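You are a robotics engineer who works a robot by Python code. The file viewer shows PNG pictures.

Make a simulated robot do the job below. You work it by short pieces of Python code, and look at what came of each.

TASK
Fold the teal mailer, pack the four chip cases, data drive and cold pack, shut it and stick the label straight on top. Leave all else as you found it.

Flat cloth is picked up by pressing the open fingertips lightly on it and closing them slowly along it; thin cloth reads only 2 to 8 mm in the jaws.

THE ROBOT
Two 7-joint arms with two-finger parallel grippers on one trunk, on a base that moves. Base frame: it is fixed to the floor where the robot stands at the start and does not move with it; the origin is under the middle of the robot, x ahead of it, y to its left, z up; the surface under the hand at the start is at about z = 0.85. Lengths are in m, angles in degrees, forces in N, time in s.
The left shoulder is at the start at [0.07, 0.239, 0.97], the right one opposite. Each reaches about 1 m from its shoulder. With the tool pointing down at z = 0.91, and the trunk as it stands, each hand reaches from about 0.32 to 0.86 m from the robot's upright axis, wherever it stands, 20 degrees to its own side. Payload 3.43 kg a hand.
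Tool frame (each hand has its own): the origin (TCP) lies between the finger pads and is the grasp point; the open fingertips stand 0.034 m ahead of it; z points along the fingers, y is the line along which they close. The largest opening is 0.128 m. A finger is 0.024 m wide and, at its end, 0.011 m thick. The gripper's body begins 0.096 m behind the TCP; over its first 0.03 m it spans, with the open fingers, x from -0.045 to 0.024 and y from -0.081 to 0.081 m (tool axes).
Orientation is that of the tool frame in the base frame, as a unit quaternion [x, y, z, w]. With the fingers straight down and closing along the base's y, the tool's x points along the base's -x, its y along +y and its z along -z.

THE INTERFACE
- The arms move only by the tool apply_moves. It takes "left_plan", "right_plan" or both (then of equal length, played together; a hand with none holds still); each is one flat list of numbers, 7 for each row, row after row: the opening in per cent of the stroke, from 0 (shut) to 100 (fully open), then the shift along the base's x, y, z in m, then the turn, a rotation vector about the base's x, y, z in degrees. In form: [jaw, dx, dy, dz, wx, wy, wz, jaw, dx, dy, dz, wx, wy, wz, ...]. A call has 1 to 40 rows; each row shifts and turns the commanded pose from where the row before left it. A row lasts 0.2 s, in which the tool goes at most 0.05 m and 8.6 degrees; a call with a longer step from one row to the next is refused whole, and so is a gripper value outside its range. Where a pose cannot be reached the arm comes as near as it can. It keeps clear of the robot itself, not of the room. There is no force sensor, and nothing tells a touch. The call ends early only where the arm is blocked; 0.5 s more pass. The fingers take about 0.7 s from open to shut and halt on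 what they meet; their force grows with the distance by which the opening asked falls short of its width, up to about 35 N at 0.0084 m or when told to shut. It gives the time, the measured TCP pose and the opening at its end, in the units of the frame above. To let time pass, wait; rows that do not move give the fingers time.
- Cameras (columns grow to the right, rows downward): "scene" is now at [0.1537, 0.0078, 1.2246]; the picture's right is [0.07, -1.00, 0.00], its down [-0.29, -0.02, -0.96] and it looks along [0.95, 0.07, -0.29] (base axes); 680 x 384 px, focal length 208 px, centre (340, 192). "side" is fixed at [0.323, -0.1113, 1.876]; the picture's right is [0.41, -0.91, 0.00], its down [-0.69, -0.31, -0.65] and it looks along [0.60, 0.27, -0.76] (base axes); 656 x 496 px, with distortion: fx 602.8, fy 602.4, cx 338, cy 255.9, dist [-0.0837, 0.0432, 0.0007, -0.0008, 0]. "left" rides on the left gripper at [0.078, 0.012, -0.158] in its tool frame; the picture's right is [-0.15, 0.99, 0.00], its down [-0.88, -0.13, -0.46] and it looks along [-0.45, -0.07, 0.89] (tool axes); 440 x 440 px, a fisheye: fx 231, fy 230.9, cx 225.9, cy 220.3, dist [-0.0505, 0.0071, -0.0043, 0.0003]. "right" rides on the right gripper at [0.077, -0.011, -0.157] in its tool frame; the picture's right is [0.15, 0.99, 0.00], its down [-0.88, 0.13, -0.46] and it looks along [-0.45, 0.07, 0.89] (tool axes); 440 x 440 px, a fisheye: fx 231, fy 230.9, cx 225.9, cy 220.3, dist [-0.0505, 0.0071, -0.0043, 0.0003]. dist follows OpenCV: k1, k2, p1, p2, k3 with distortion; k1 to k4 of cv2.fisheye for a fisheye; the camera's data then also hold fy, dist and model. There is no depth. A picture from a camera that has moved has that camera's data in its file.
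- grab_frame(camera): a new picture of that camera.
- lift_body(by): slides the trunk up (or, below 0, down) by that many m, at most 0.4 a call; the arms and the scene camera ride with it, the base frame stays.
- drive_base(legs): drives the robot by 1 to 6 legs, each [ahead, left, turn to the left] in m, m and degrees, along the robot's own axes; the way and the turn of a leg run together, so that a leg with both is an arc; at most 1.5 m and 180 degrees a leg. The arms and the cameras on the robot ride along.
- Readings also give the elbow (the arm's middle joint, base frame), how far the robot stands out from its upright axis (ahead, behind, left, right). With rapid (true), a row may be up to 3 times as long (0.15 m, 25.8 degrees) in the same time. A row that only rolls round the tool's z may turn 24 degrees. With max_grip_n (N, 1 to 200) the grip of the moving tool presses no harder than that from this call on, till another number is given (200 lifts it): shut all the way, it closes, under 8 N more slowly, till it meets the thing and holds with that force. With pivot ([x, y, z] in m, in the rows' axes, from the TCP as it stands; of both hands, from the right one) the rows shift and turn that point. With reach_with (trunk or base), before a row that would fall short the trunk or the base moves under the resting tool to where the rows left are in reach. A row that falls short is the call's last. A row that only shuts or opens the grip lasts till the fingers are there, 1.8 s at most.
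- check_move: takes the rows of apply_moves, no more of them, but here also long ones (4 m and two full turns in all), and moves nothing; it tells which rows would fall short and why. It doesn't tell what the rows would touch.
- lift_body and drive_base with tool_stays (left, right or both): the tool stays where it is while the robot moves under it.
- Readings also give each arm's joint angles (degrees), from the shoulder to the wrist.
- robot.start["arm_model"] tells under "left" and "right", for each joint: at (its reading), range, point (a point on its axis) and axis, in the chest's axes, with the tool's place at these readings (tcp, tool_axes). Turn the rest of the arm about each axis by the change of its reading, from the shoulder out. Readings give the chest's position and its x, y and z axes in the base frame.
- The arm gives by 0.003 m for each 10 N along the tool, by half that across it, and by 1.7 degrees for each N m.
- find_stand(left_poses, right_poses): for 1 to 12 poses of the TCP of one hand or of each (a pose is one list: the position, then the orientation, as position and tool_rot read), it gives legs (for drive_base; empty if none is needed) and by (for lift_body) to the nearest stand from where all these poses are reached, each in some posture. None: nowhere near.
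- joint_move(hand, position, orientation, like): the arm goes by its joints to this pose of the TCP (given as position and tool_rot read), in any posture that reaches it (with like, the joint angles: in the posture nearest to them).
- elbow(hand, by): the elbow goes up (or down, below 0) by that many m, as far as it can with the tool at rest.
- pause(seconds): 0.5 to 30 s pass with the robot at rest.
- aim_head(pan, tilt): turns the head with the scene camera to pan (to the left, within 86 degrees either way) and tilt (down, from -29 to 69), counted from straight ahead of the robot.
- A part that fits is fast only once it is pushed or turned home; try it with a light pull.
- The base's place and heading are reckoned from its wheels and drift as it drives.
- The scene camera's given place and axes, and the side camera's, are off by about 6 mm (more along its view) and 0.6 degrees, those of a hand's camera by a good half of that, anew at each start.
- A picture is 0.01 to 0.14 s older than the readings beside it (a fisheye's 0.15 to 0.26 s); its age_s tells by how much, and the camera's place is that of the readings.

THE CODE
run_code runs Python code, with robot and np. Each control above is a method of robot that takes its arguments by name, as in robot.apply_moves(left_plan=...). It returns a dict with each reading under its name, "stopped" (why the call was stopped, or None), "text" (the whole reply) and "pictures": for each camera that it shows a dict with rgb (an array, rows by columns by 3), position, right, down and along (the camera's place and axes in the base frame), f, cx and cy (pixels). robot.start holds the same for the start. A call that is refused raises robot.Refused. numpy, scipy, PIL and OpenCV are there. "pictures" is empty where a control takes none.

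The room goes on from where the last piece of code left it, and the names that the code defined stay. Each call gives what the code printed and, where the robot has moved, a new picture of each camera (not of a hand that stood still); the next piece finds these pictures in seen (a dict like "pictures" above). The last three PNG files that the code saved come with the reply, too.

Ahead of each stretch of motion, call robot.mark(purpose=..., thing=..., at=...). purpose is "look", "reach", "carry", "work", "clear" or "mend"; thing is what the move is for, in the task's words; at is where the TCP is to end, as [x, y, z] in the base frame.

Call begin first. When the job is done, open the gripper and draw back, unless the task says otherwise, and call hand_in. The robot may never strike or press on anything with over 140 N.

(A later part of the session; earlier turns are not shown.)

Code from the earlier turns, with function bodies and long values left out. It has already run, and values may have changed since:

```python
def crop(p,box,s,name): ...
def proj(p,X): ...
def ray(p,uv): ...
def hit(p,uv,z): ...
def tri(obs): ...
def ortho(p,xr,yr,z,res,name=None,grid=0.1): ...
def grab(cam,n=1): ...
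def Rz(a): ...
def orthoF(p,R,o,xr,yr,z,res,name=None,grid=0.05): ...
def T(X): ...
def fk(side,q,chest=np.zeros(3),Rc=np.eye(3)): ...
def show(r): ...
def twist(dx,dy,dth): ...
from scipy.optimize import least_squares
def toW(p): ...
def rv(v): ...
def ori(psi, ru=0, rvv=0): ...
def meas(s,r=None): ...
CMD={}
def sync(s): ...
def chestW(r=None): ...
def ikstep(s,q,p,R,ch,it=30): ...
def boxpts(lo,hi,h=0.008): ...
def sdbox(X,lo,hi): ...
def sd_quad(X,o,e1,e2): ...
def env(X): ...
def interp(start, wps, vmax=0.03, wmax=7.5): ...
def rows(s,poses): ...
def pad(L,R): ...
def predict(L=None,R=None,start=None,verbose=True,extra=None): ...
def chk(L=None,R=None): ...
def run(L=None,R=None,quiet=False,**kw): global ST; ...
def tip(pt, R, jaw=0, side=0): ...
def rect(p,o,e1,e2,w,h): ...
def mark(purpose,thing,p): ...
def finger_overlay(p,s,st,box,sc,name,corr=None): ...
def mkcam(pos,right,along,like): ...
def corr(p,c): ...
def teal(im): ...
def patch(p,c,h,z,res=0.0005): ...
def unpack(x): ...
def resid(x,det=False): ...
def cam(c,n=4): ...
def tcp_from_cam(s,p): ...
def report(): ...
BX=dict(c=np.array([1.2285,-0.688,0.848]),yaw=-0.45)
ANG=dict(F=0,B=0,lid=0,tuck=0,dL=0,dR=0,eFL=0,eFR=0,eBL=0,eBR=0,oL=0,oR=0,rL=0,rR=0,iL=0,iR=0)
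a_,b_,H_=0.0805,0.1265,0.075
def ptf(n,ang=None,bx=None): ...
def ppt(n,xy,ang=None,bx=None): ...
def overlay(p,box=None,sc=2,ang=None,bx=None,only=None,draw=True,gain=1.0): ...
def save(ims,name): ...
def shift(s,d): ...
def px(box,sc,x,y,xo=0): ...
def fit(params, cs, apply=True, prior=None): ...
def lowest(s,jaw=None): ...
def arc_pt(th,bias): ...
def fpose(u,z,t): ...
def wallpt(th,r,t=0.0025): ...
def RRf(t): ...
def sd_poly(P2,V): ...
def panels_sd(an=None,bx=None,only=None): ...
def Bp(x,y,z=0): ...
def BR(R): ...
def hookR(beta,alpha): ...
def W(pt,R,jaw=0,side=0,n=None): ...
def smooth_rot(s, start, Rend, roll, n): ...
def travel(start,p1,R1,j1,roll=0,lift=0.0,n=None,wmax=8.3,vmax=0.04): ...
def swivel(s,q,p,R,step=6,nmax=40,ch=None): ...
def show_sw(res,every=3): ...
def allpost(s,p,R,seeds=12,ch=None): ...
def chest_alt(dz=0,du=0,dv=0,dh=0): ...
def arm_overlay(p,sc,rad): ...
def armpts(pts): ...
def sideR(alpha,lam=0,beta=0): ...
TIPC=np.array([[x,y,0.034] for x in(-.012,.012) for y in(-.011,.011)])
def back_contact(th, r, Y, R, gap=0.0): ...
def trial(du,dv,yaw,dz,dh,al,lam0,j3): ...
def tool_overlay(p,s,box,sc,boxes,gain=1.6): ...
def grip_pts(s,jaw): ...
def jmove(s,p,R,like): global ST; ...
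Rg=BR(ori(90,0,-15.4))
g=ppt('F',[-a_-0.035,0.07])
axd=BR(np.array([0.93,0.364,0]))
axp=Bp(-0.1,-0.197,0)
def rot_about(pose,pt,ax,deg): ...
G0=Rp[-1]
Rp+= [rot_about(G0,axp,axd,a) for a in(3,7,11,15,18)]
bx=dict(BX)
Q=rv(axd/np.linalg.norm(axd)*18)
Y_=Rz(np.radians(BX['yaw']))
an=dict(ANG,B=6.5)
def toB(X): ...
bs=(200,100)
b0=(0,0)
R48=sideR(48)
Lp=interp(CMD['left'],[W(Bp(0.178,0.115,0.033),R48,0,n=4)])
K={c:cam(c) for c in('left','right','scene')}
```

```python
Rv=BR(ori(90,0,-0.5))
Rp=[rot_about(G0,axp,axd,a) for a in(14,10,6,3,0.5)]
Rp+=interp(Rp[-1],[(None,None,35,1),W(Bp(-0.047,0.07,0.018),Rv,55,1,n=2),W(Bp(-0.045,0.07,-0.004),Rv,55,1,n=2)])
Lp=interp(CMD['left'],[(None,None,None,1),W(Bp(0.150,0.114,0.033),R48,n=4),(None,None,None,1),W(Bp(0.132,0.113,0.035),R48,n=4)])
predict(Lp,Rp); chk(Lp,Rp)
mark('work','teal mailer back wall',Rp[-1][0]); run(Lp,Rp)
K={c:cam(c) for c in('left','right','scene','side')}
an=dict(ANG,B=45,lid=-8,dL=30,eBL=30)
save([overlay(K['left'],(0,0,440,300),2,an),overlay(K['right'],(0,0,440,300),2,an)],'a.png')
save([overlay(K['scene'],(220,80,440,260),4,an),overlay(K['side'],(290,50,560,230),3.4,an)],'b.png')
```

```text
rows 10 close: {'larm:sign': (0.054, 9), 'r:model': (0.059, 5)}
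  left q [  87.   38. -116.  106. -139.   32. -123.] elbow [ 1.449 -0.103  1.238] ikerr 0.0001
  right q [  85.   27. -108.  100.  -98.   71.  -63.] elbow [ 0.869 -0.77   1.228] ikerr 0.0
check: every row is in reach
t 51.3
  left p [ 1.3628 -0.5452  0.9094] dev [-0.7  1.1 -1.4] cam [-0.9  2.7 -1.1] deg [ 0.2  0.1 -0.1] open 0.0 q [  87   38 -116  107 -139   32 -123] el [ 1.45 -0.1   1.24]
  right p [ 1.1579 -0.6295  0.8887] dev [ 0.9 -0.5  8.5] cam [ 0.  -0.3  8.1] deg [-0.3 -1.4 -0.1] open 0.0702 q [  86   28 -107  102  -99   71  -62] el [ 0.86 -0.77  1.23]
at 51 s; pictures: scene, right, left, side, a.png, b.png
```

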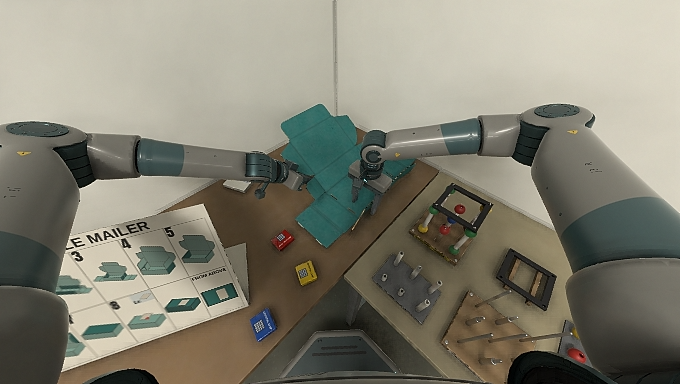

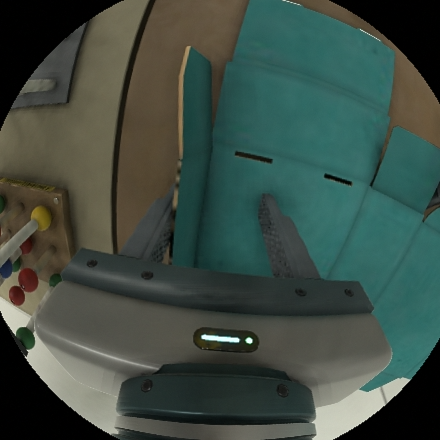

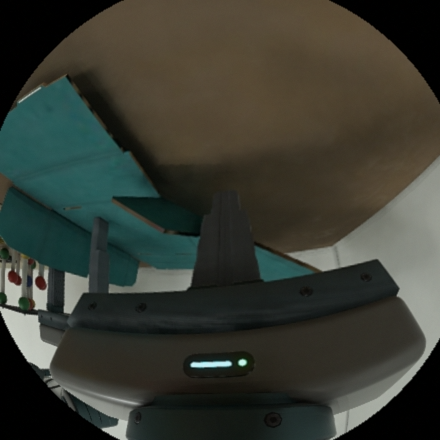

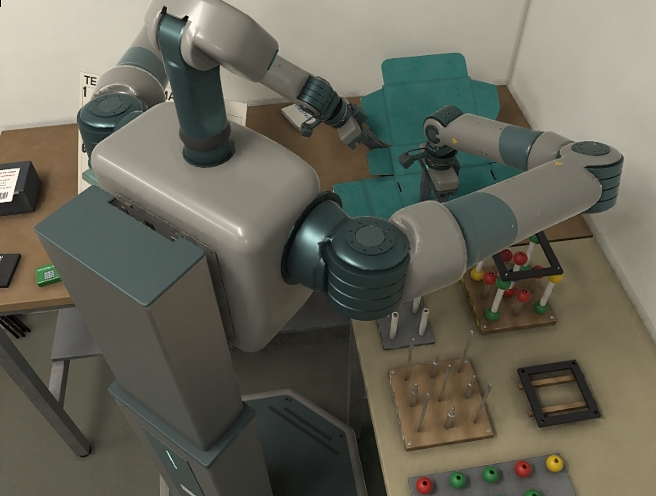

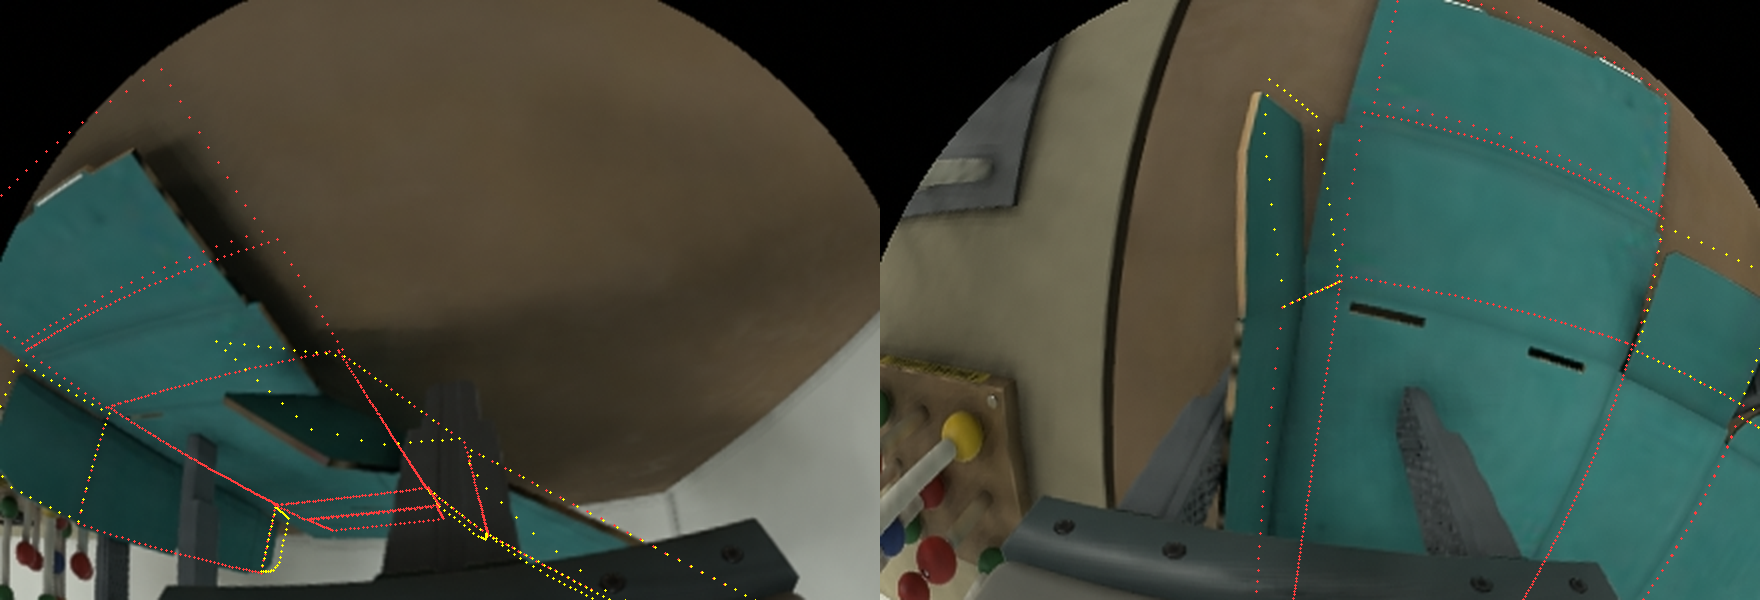

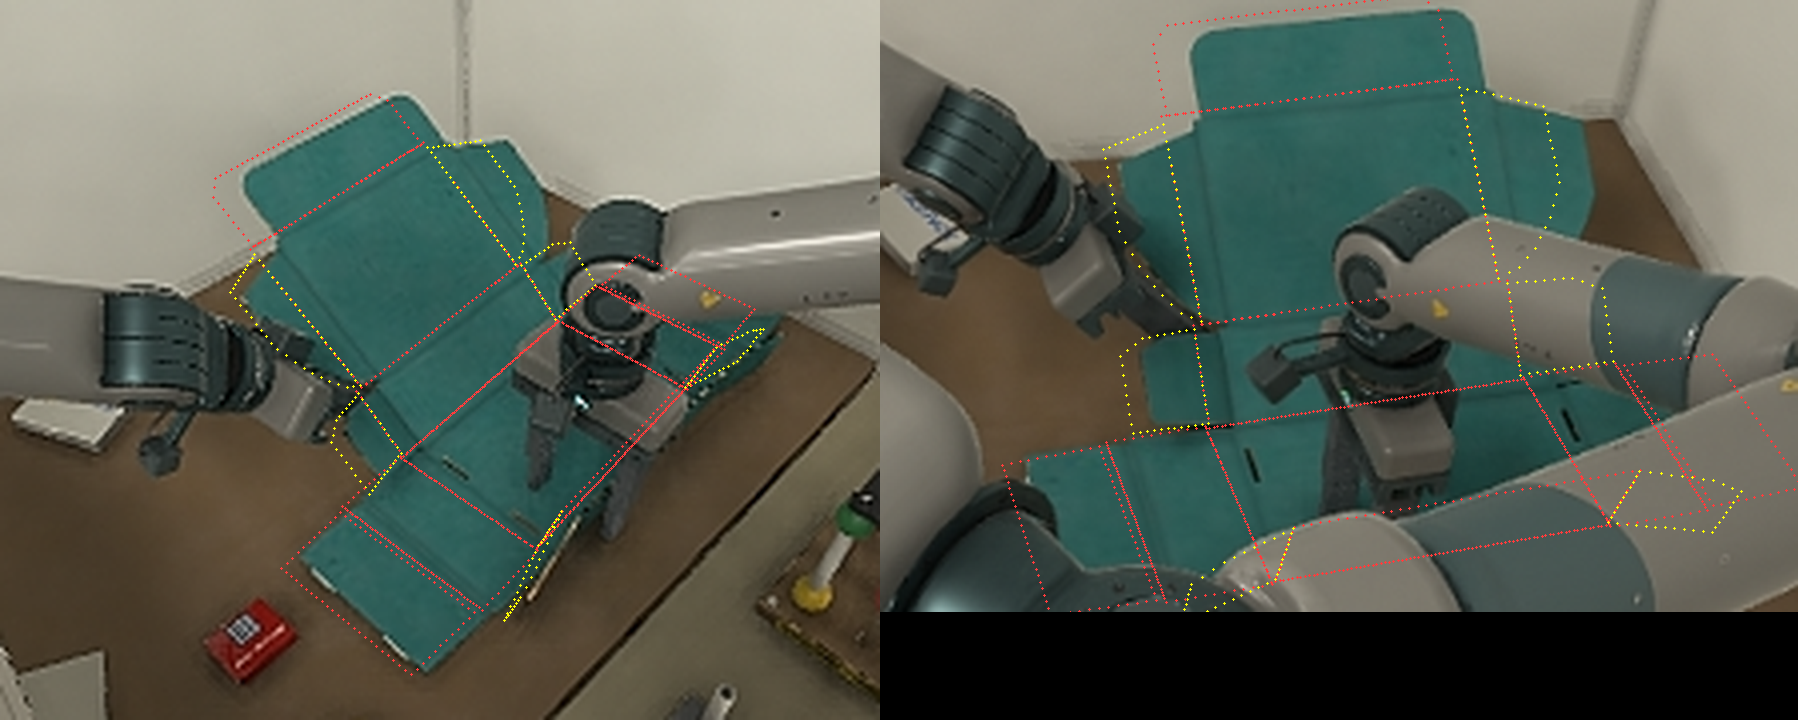

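```python
BX.setdefault('rx',0);BX.setdefault('ry',0)
def fit(params,cs,apply=True,prior=0.01):
    def mk(x):
        an=dict(ANG); bx=dict(BX); bx['c']=BX['c'].copy()
        for k,v in zip(params,x):
            if k in('x','y','z'): bx['c']['xyz'.index(k)]=v/1000
            elif k in('yaw','rx','ry'): bx[k]=v
            else: an[k]=v
        bx['tilt']=rv([bx['rx'],bx['ry'],0]); return an,bx
    x0=np.array([BX['c']['xyz'.index(k)]*1000 if k in('x','y','z') else BX[k] if k in('yaw','rx','ry') else ANG[k] for k in params],float)
    def f(x):
        an,bx=mk(x); r=[]
        for p,n,xy,uv in cs:
            xy=np.asarray(xy,float)
            if xy.ndim==1: r+=list(proj(p,ppt(n,xy,an,bx))-uv)
            else:
                X=ppt(n,xy,an,bx)-p['position']; nn=np.cross(X[0],X[1]); nn/=np.linalg.norm(nn); r.append(float(ray(p,uv)[0]@nn)*p['f'])
        return np.r_[r,(x-x0)*prior]
    s=least_squares(f,x0,loss='soft_l1',f_scale=1.5); an,bx=mk(s.x); sd=np.sqrt(np.diag(np.linalg.inv(s.jac.T@s.jac)))*0.8
    print(', '.join('%s %.1f±%.1f'%(k,v,e) for k,v,e in zip(params,s.x,sd)),'\n res',s.fun[:-len(x0)].round(1))
    if apply: ANG.update(an); BX.update(bx)
    return an,bx
ANG.update(B=40,lid=-5,dL=30,eBL=30)
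b0=(0,0);bs=(220,80);bd=(290,50)
Rr=lambda x,y:(K['right'],px(b0,2,x,y,880)); Ll=lambda x,y:(K['left'],px(b0,2,x,y)); Sc=lambda x,y:(K['scene'],px(bs,4,x,y)); Sd=lambda x,y:(K['side'],px(bd,3.4,x,y,880))
def C(o,n,xy): return (o[0],n,xy,o[1])
cs=[C(Rr(1387,314),'base',(-.043,.122)),C(Rr(1556,359),'base',(.043,.122)),C(Sd(1252,465),'base',(.043,.122)),C(Sd(1572,425),'base',(.043,-.122)),C(Sc(455,468),'base',(.043,.122)),
    C(Ll(135,150),'iL',(.076,.282)),C(Sc(301,558),'iL',(.076,.282)),C(Sc(425,670),'iL',(-.076,.282)),C(Rr(1623,372),'base',(.0825,.124)),C(Rr(1728,443),'B',(.1565,.121)),C(Sd(1224,325),'B',(.1565,.121)),
    C(Sd(1196,126),'lid',(.3165,.1155)),C(Sd(1488,92),'lid',(.3165,-.1155)),C(Sc(277,242),'lid',(.3165,.1155)),C(Sc(447,146),'lid',(.3165,-.1155)),
    C(Sd(1119,160),'dL',(.287,.182)),C(Sc(243,296),'dL',(.287,.182)),C(Ll(224,397),'eBL',(.084,.2005)),C(Ll(330,466),'eBL',(.14,.2005)),C(Rr(1668,254),'eBL',(.084,.2005)),
    C(Rr(1238,330),'F',(-.1555,.124)),C(Rr(1257,94),'eFL',(-.14,.2005))]
fit(['x','y','z','yaw','rx','ry','B','lid','dL','eBL','F','eFL','oL'],cs)
for s,pt in(('left',[0,0,0.034]),('right',[0,0.04,0.034])):
    p,R=meas(s); X=p+R@pt; Rr_,t_=ptf('B' if s=='left' else 'base'); print(s,Rr_.T@(X-t_))
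save([overlay(K['left'],(0,0,440,300),2),overlay(K['right'],(0,0,440,300),2)],'a.png')
```

```text
x 1223.8±0.7, y -705.8±0.3, z 854.0±1.2, yaw 2.2±0.1, rx 0.5±0.3, ry -5.2±0.6, B 30.4±0.9, lid -3.1±1.4, dL 11.1±3.2, eBL 27.4±0.9, F 81.7±0.8, eFL -10.6±0.5, oL 1.4±0.6 
 res [ 0.2  0.7  0.4  1.1 -0.1 -0.4 -0.8  0.1  0.1 -0.  -0.3 -0.4 -0.7 -1.7
  0.3  0.2 -2.5  3.  -1.3 -0.8  0.1  0.  -0.1 -1.4 -0.   0.7 -0.6  0.1
 -0.3 -0.   0.1 -0.  -0.8 -0.3 -3.4 -0.9  1.2  1.  -0.4 -0.5  0.1 -0.4
  0.   0. ]
left [ 0.1466  0.1328 -0.0207]
right [-0.0216  0.0803  0.0033]
at 51 s; pictures: a.png
```

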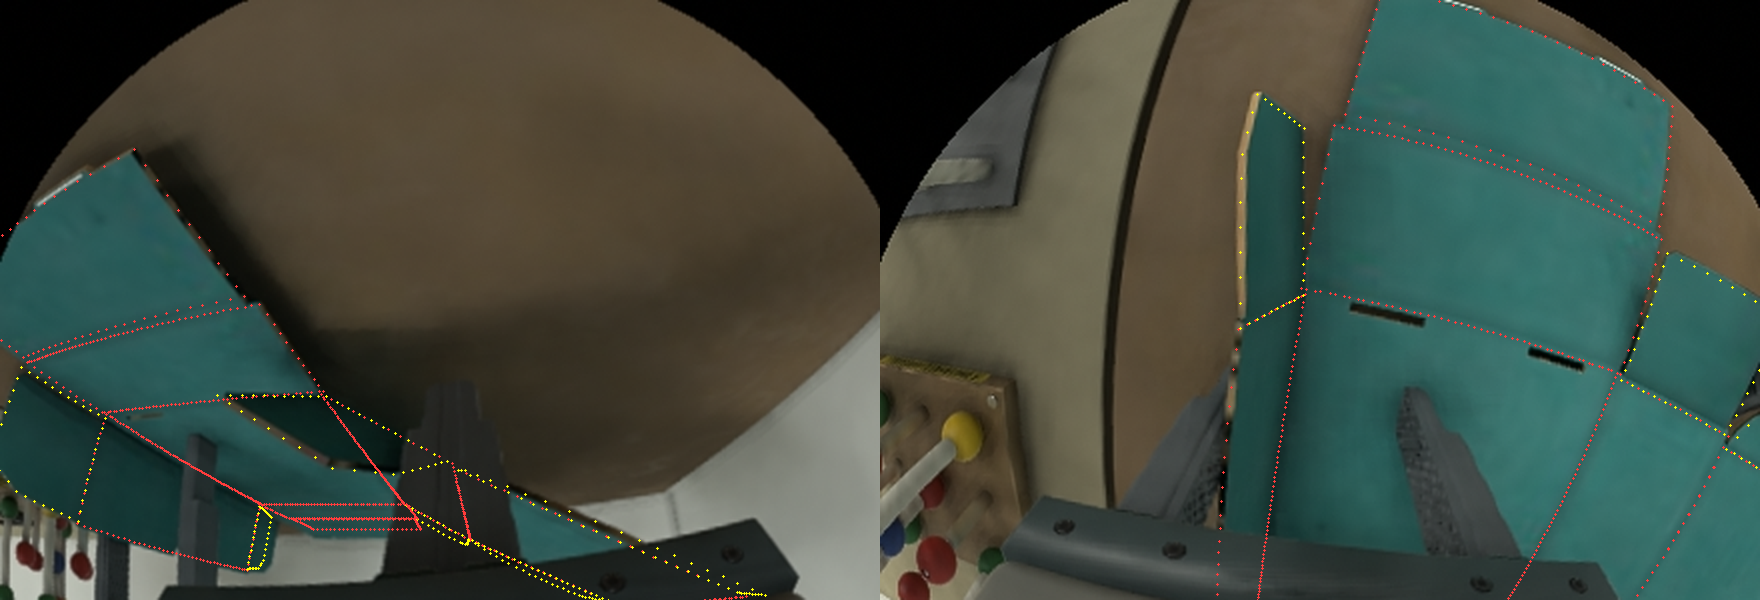

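```python
BX.update(rx=0,ry=0,tilt=np.eye(3)); BX['c']=np.array([1.2245,-0.7055,0.8505])
p,R=meas('left'); print(toB(p+R[:,2]*0.034))
pR,RRc,jR=CMD['right']; piv=pR+RRc@[0,0.04,0.034]
P1=rot_about(CMD['right'],piv,BR(np.array([0,1,0])),2.2); P1=(P1[0]+[0,0,-0.008],P1[1],P1[2])
Rp=interp(CMD['right'],[P1+(2,)])
w=[(None,None,None,1)]
for th,r_,Y,al,gp_ in[(36,.066,.128,47,.004),(41,.065,.119,45,.003),(48,.064,.111,43,.001),(58,.063,.108,41,0),(70,.063,.108,40,0)]:
    R=sideR(al); w.append((back_contact(th,r_,Y,R,gp_),R,0,1))
Lp=interp(CMD['left'],w); print([toB(a[0]+a[1][:,2]*.034).round(3) for a in Lp])
predict(Lp,Rp); chk(Lp,Rp)
mark('work','teal mailer back wall',Lp[-1][0]); run(Lp,Rp)
K={c:cam(c) for c in('left','right','scene','side')}
an=dict(ANG,B=70,lid=-3,dL=12,eBL=18)
save([overlay(K['left'],(0,0,440,300),2,an),overlay(K['right'],(0,0,440,300),2,an)],'a.png')
save([overlay(K['scene'],(220,60,440,260),4,an),overlay(K['side'],(290,10,560,230),3.4,an)],'b.png')
```

```text
[0.1452 0.1323 0.0336]
[array([0.146, 0.131, 0.035]), array([0.145, 0.128, 0.024]), array([0.141, 0.119, 0.029]), array([0.136, 0.111, 0.036]), array([0.127, 0.108, 0.045]), array([0.116, 0.108, 0.054])]
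rows 6 close: {'larm:sign': (0.033, 5)}
  left q [  80.   39. -108.  108. -151.   32. -120.] elbow [ 1.445 -0.094  1.201] ikerr 0.0
  right q [  84.   25. -107.   98.  -97.   73.  -64.] elbow [ 0.876 -0.763  1.223] ikerr 0.0001
check: every row is in reach
t 53.1
  left p [ 1.3361 -0.5657  0.926 ] dev [ 0.7  1.5 -0.4] cam [-0.8  2.  -0.1] deg [ 0.4 -0.2  0.4] open 0.0 q [  80   39 -108  109 -151   33 -120] el [ 1.44 -0.09  1.2 ]
  right p [ 1.1596 -0.6339  0.8867] dev [ 1.3 -4.9 13. ] cam [ 1.8 -5.1 11.9] deg [-0.5 -2.  -0.7] open 0.0702 q [  86   26 -107  100  -98   72  -62] el [ 0.87 -0.77  1.24]
at 53 s; pictures: scene, right, left, side, a.png, b.png
```

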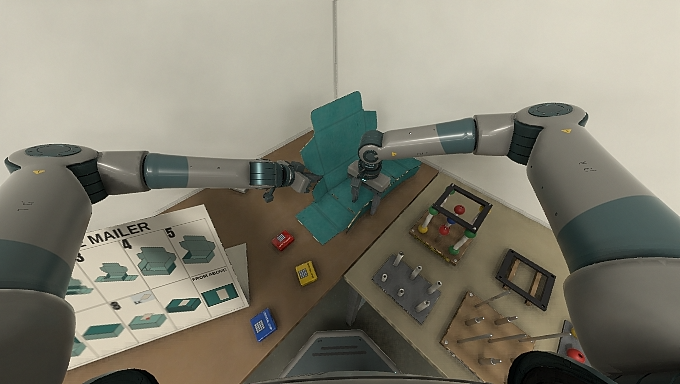

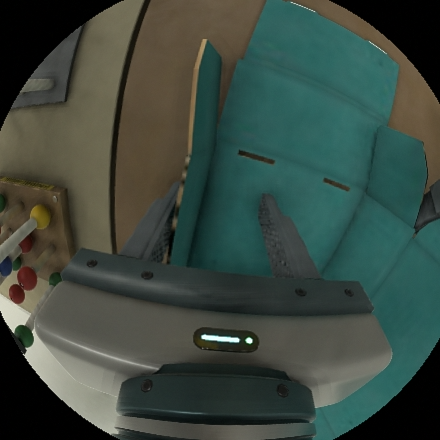

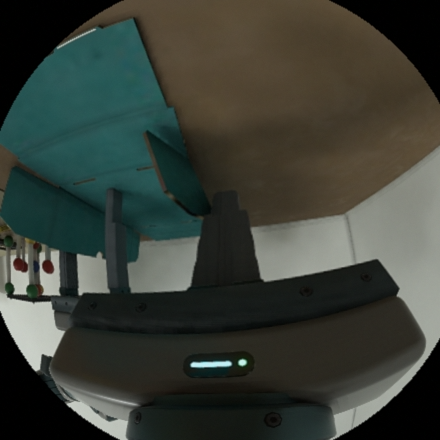

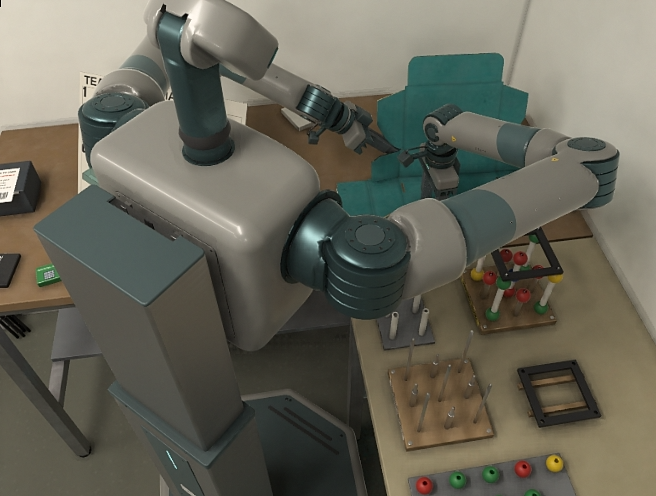

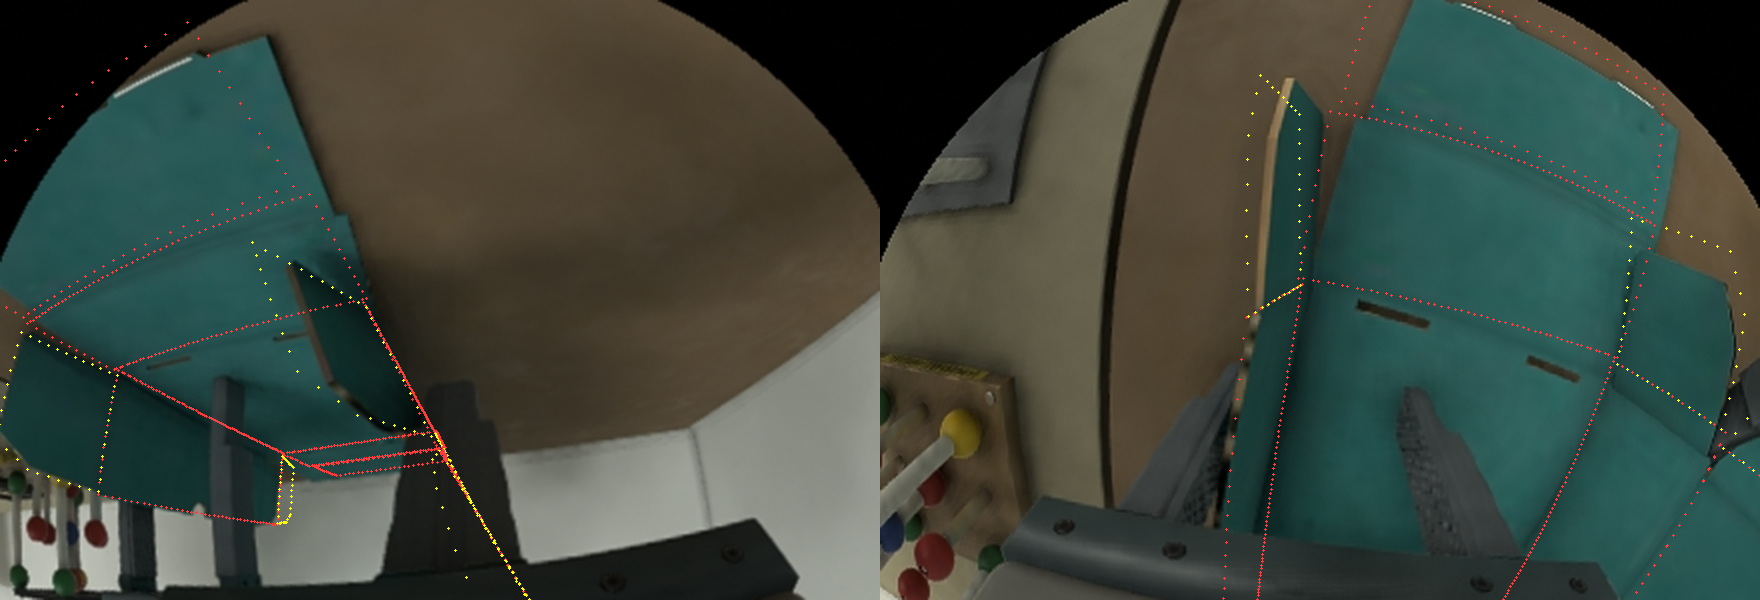

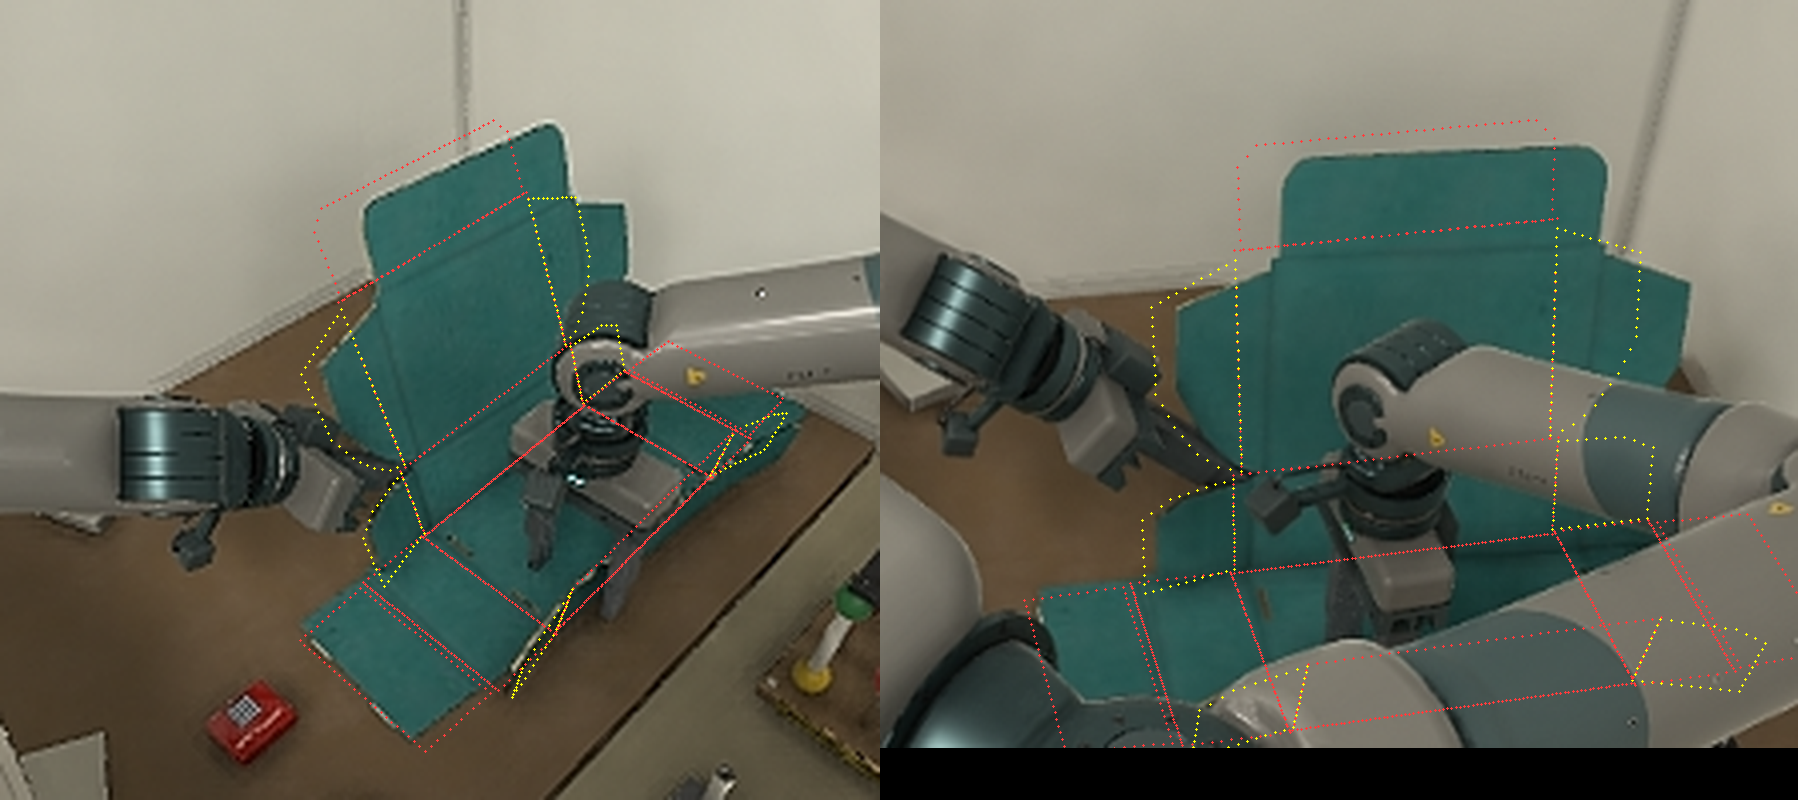

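```python
bs=(220,60);bd=(290,10)
ANG.update(B=62,lid=-3,dL=12,eBL=18)
cs=[C(Rr(1393,314),'base',(-.043,.122)),C(Rr(1553,369),'base',(.043,.122)),C(Sd(1265,604),'base',(.043,.122)),C(Ll(168,363),'base',(-.043,.122)),
    C(Ll(268,37),'iL',(.076,.282)),C(Sc(301,626),'iL',(.076,.282)),C(Sc(414,739),'iL',(-.076,.282)),C(Rr(1677,128),'iL',(.076,.282)),C(Rr(1711,457),'B',(.1565,.121)),
    C(Sd(1277,258),'lid',(.3165,.1155)),C(Sd(1605,244),'lid',(.3165,-.1155)),C(Sc(377,288),'lid',(.3165,.1155)),C(Sc(573,196),'lid',(.3165,-.1155)),
    C(Sd(1177,308),'dL',(.287,.182)),C(Sd(1690,285),'dR',(.287,-.182)),C(Sc(626,206),'dR',(.287,-.182)),C(Ll(289,265),'eBL',(.084,.2005)),C(Ll(330,382),'eBL',(.14,.2005)),C(Rr(1727,284),'eBL',(.14,.2005)),
    C(Rr(1254,325),'F',(-.1555,.124)),C(Rr(1289,79),'eFL',(-.14,.2005))]
fit(['x','y','z','yaw','rx','ry','B','lid','dL','dR','eBL','F','eFL','oL'],cs)
for s,pt in(('left',[0,0,0.034]),('right',[0,0.04,0.034])):
    p,R=meas(s); X=p+R@pt; Rr_,t_=ptf('B' if s=='left' else 'base'); print(s,Rr_.T@(X-t_))
print(ppt('iR',[[.076,-.285],[-.076,-.285]]))
```

```text
x 1218.6±0.7, y -713.5±0.4, z 850.3±1.0, yaw -2.2±0.2, rx 0.2±0.3, ry 1.5±0.5, B 73.1±1.1, lid 4.8±2.1, dL 2.6±4.4, dR 6.6±3.5, eBL 19.7±1.2, F 79.5±0.7, eFL -10.3±0.5, oL 0.8±0.6 
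 res [-0.3  1.2  0.1 -0.2 -0.4 -0.2  1.2 -1.3 -1.3 -2.8  0.1 -1.1 -0.2 -0.8
  0.6  0.4 -1.9  5.9 -0.5  0.3 -0.4 -0.4  0.2  1.7  0.1 -0.5  0.5 -0.2
  0.7 -0.7  0.4 -1.  -2.8 -5.   0.3  0.4  0.2  1.8  0.   0.1 -0.  -1. ]
left [ 0.1436  0.1267 -0.0142]
right [-0.0222  0.0812  0.0017]
[[ 1.2835 -1.0012  0.8472]
 [ 1.1317 -0.9953  0.8513]]
at 53 s; pictures: none, as the robot has not moved
```

```python
BX.update(rx=0,ry=0,tilt=np.eye(3)); BX['c']=np.array([1.2185,-0.7135,0.8505])
w=[]
for th,r_,Y,al,lam in[(82,.063,.1265,41,3),(90,.061,.126,42,7),(92,.047,.119,42,9),(94,.067,.109,43,11),(100,.064,.107,44,13)]:
    R=sideR(al,lam); w.append((back_contact(th,r_,Y,R,0),R,0,1))
Lp=interp(CMD['left'],w)
predict(Lp); chk(Lp)
for (p,R,_),th in zip(Lp,(82,90,92,94,100)):
    f=panels_sd(dict(ANG,B=th,lid=0,dL=3)); gp={k:v@R.T+p for k,v in grip_pts('left',0).items()}; d={k:v.min() for k,v in f(gp['body']).items()}; k=min(d,key=d.get); print(th,k,round(d[k],3))
```

```text
rows 5 close: {'larm:sign': (0.047, 0)}
  left q [  93.   32. -123.  102. -123.   13. -127.] elbow [ 1.44  -0.141  1.276] ikerr 0.0001
check: every row is in reach
82 dL 0.019
90 dL 0.018
92 dL 0.016
94 dL 0.005
100 dL 0.002
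at 53 s; pictures: scene, side
```

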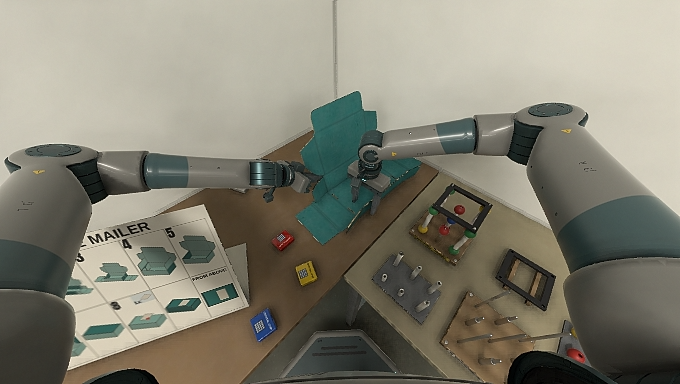

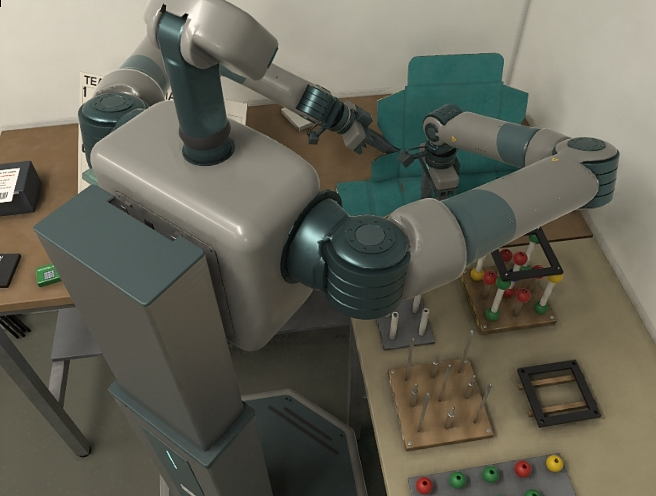

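```python
w=[]
for th,r_,Y,al,lam in[(82,.063,.1265,41,3),(90,.061,.126,41,6),(92,.047,.119,41,8),(95,.067,.110,41,9),(104,.064,.109,41,10)]:
    R=sideR(al,lam); w.append((back_contact(th,r_,Y,R,0),R,0,1))
Lp=interp(CMD['left'],w); predict(Lp)
mark('work','teal mailer back wall',Lp[-1][0]); run(Lp)
K={c:cam(c) for c in('left','right','scene','side')}
an=dict(ANG,B=104,lid=0,dL=3,eBL=10)
save([overlay(K['left'],(0,0,440,300),2,an),overlay(K['right'],(0,0,440,300),2,an)],'a.png')
save([overlay(K['scene'],(220,60,440,260),4,an),overlay(K['side'],(290,10,560,230),3.4,an)],'b.png')
```

```text
rows 5 close: {'larm:sign': (0.047, 0)}
  left q [  86.   36. -114.  105. -135.   20. -124.] elbow [ 1.444 -0.118  1.236] ikerr 0.0
t 54.4
  left p [ 1.3154 -0.5764  0.9358] dev [ 8.1  5.8 -2.5] cam [ 6.9  7.3 -3.3] deg [ 0.4 -1.3  0.9] open 0.0 q [  86   37 -113  106 -137   23 -124] el [ 1.44 -0.11  1.24]
  right p [ 1.1601 -0.636   0.8888] dev [ 1.7 -7.  15.1] cam [ 1.6 -7.3 14.6] deg [-1.  -2.2 -1.3] open 0.0693 q [  86   27 -107  100  -98   72  -62] el [ 0.87 -0.77  1.23]
at 54 s; pictures: scene, left, side, a.png, b.png
```

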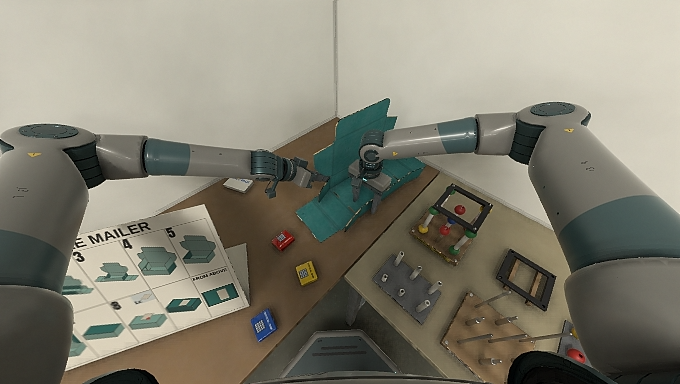

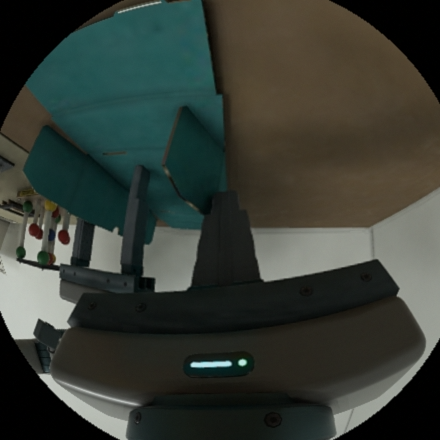

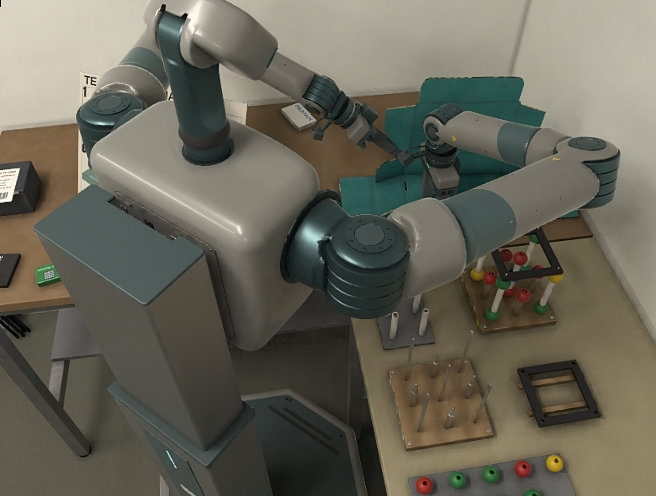

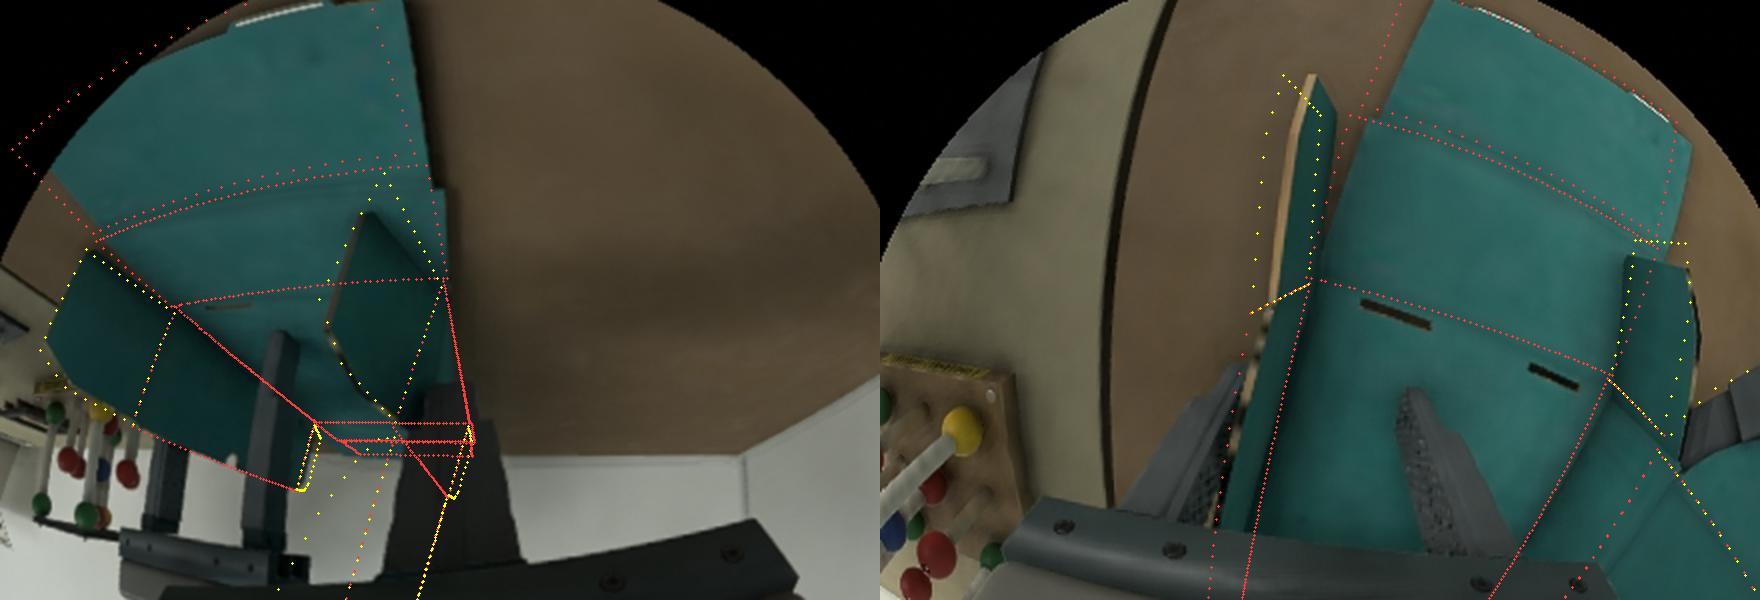

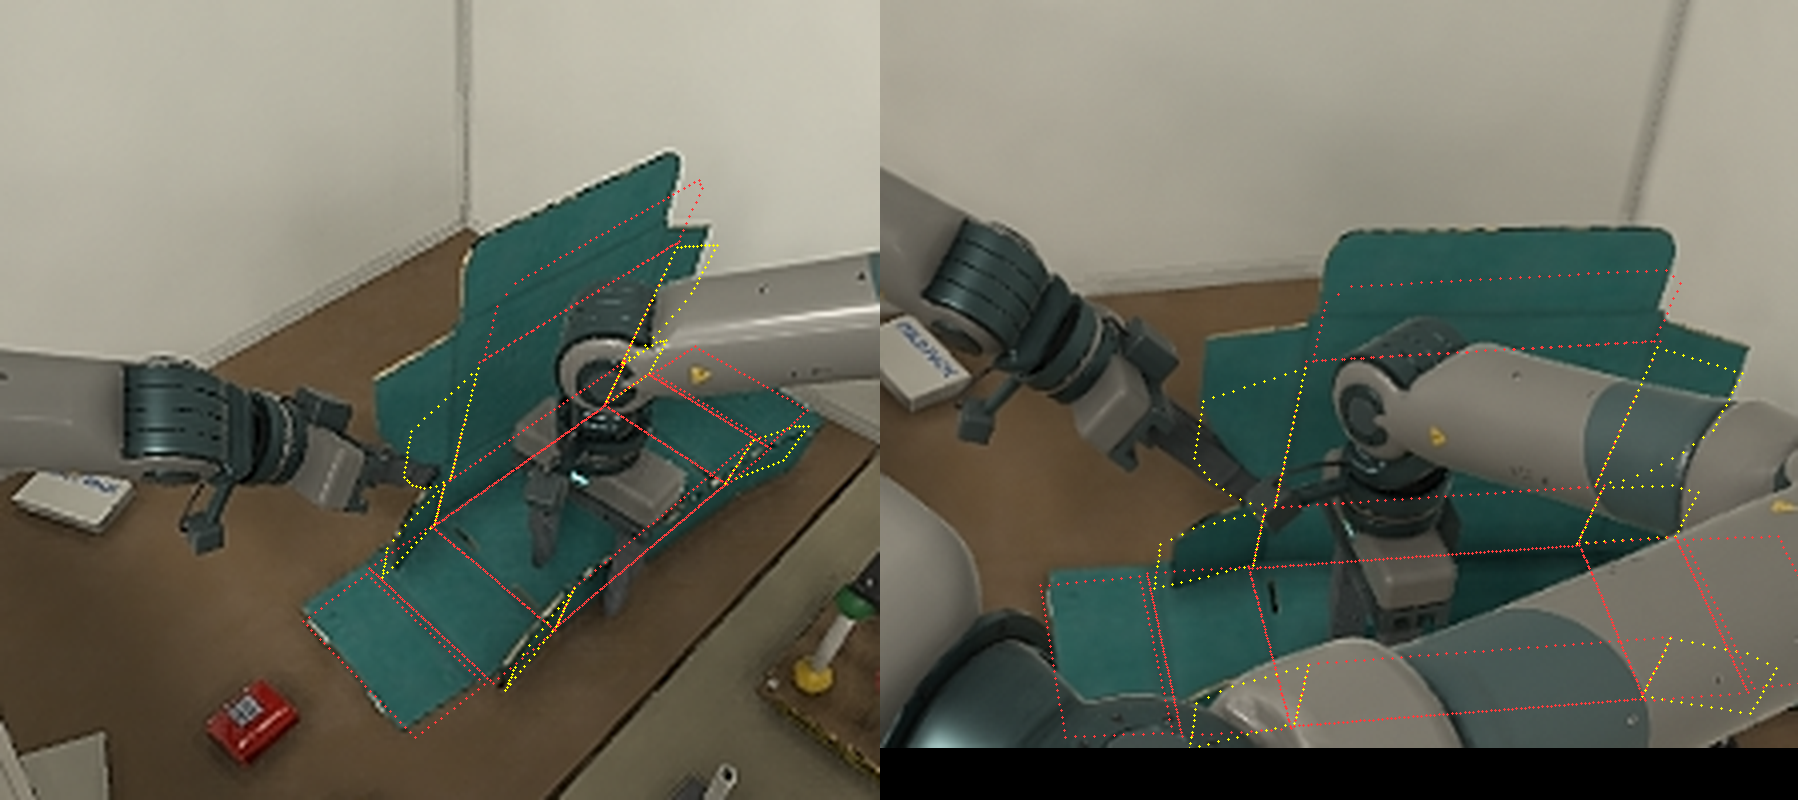

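```python
K={c:cam(c,6) for c in('left','right','scene','side')}
ANG.update(B=94,lid=0,dL=3,eBL=25)
cs=[C(Rr(1396,315),'base',(-.043,.122)),C(Rr(1554,377),'base',(.043,.122)),C(Sd(1275,598),'base',(.043,.122)),C(Ll(228,306),'base',(-.043,.122)),
    C(Sc(304,616),'iL',(.076,.282)),C(Sc(405,733),'iL',(-.076,.282)),C(Rr(1691,147),'iL',(.076,.282)),C(Ll(446,190),'oL',(.0825,.2025)),C(Rr(1681,467),'B',(.1565,.121)),
    C(Sd(1317,319),'lid',(.3165,.1155)),C(Sd(1664,311),'lid',(.3165,-.1155)),C(Sc(457,326),'lid',(.3165,.1155)),C(Sc(668,222),'lid',(.3165,-.1155)),
    C(Sd(1206,341),'dL',(.287,.182)),C(Sc(375,382),'dL',(.287,.182)),C(Sd(1748,346),'dR',(.287,-.182)),C(Sc(709,228),'dR',(.287,-.182)),C(Ll(366,213),'eBL',(.084,.2005)),C(Ll(328,328),'eBL',(.14,.2005)),C(Rr(1687,269),'eBL',(.14,.2005)),C(Rr(1626,257),'eBL',(.084,.2005)),
    C(Rr(1268,322),'F',(-.1555,.124)),C(Rr(1311,76),'eFL',(-.14,.2005))]
fit(['x','y','z','yaw','rx','ry','B','lid','dL','dR','eBL','F','eFL','oL'],cs)
p,R=meas('left'); Rr_,t_=ptf('B'); print(((TIPC@R.T+p)-t_)@Rr_)
print(ppt('iR',[[.076,-.285],[-.076,-.285]]))
save([overlay(K['left'],(130,80,290,260),5,draw=False,gain=2.2),overlay(K['right'],(330,100,440,280),5,draw=False,gain=2)],'a.png')
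save([overlay(K['side'],(350,120,440,200),9,draw=False,gain=1.6),overlay(K['scene'],(295,150,365,230),9,draw=False,gain=1.6)],'b.png')
```

```text
x 1214.3±0.7, y -717.9±0.3, z 853.7±0.9, yaw -5.1±0.2, rx -0.0±0.3, ry -0.6±0.4, B 95.0±0.7, lid 1.7±1.2, dL -12.7±2.2, dR 3.9±2.3, eBL 21.0±0.6, F 82.6±0.6, eFL -10.4±0.5, oL 0.9±0.6 
 res [-0.2  0.8  0.3 -0.1 -0.5 -0.5  0.9  0.4 -0.2 -2.6  0.6 -1.6 -0.1 -1.8
 -0.1 -0.7 -2.4  3.2 -1.3  0.1 -0.7 -0.1  0.6  0.3 -0.2 -0.6  0.2 -0.1
  0.7 -0.2  0.1  0.1  0.3 -0.7  0.5 -4.8 -0.1  2.2  0.3  0.7 -1.5 -1.3
  0.3 -1.1  0.  -0.1]
[[ 0.1501  0.1157 -0.0037]
 [ 0.1447  0.1172 -0.025 ]
 [ 0.1328  0.1314  0.0018]
 [ 0.1273  0.1329 -0.0195]]
[[ 1.2646 -1.0086  0.8545]
 [ 1.1132 -0.995   0.8529]]
at 54 s; pictures: a.png, b.png
```

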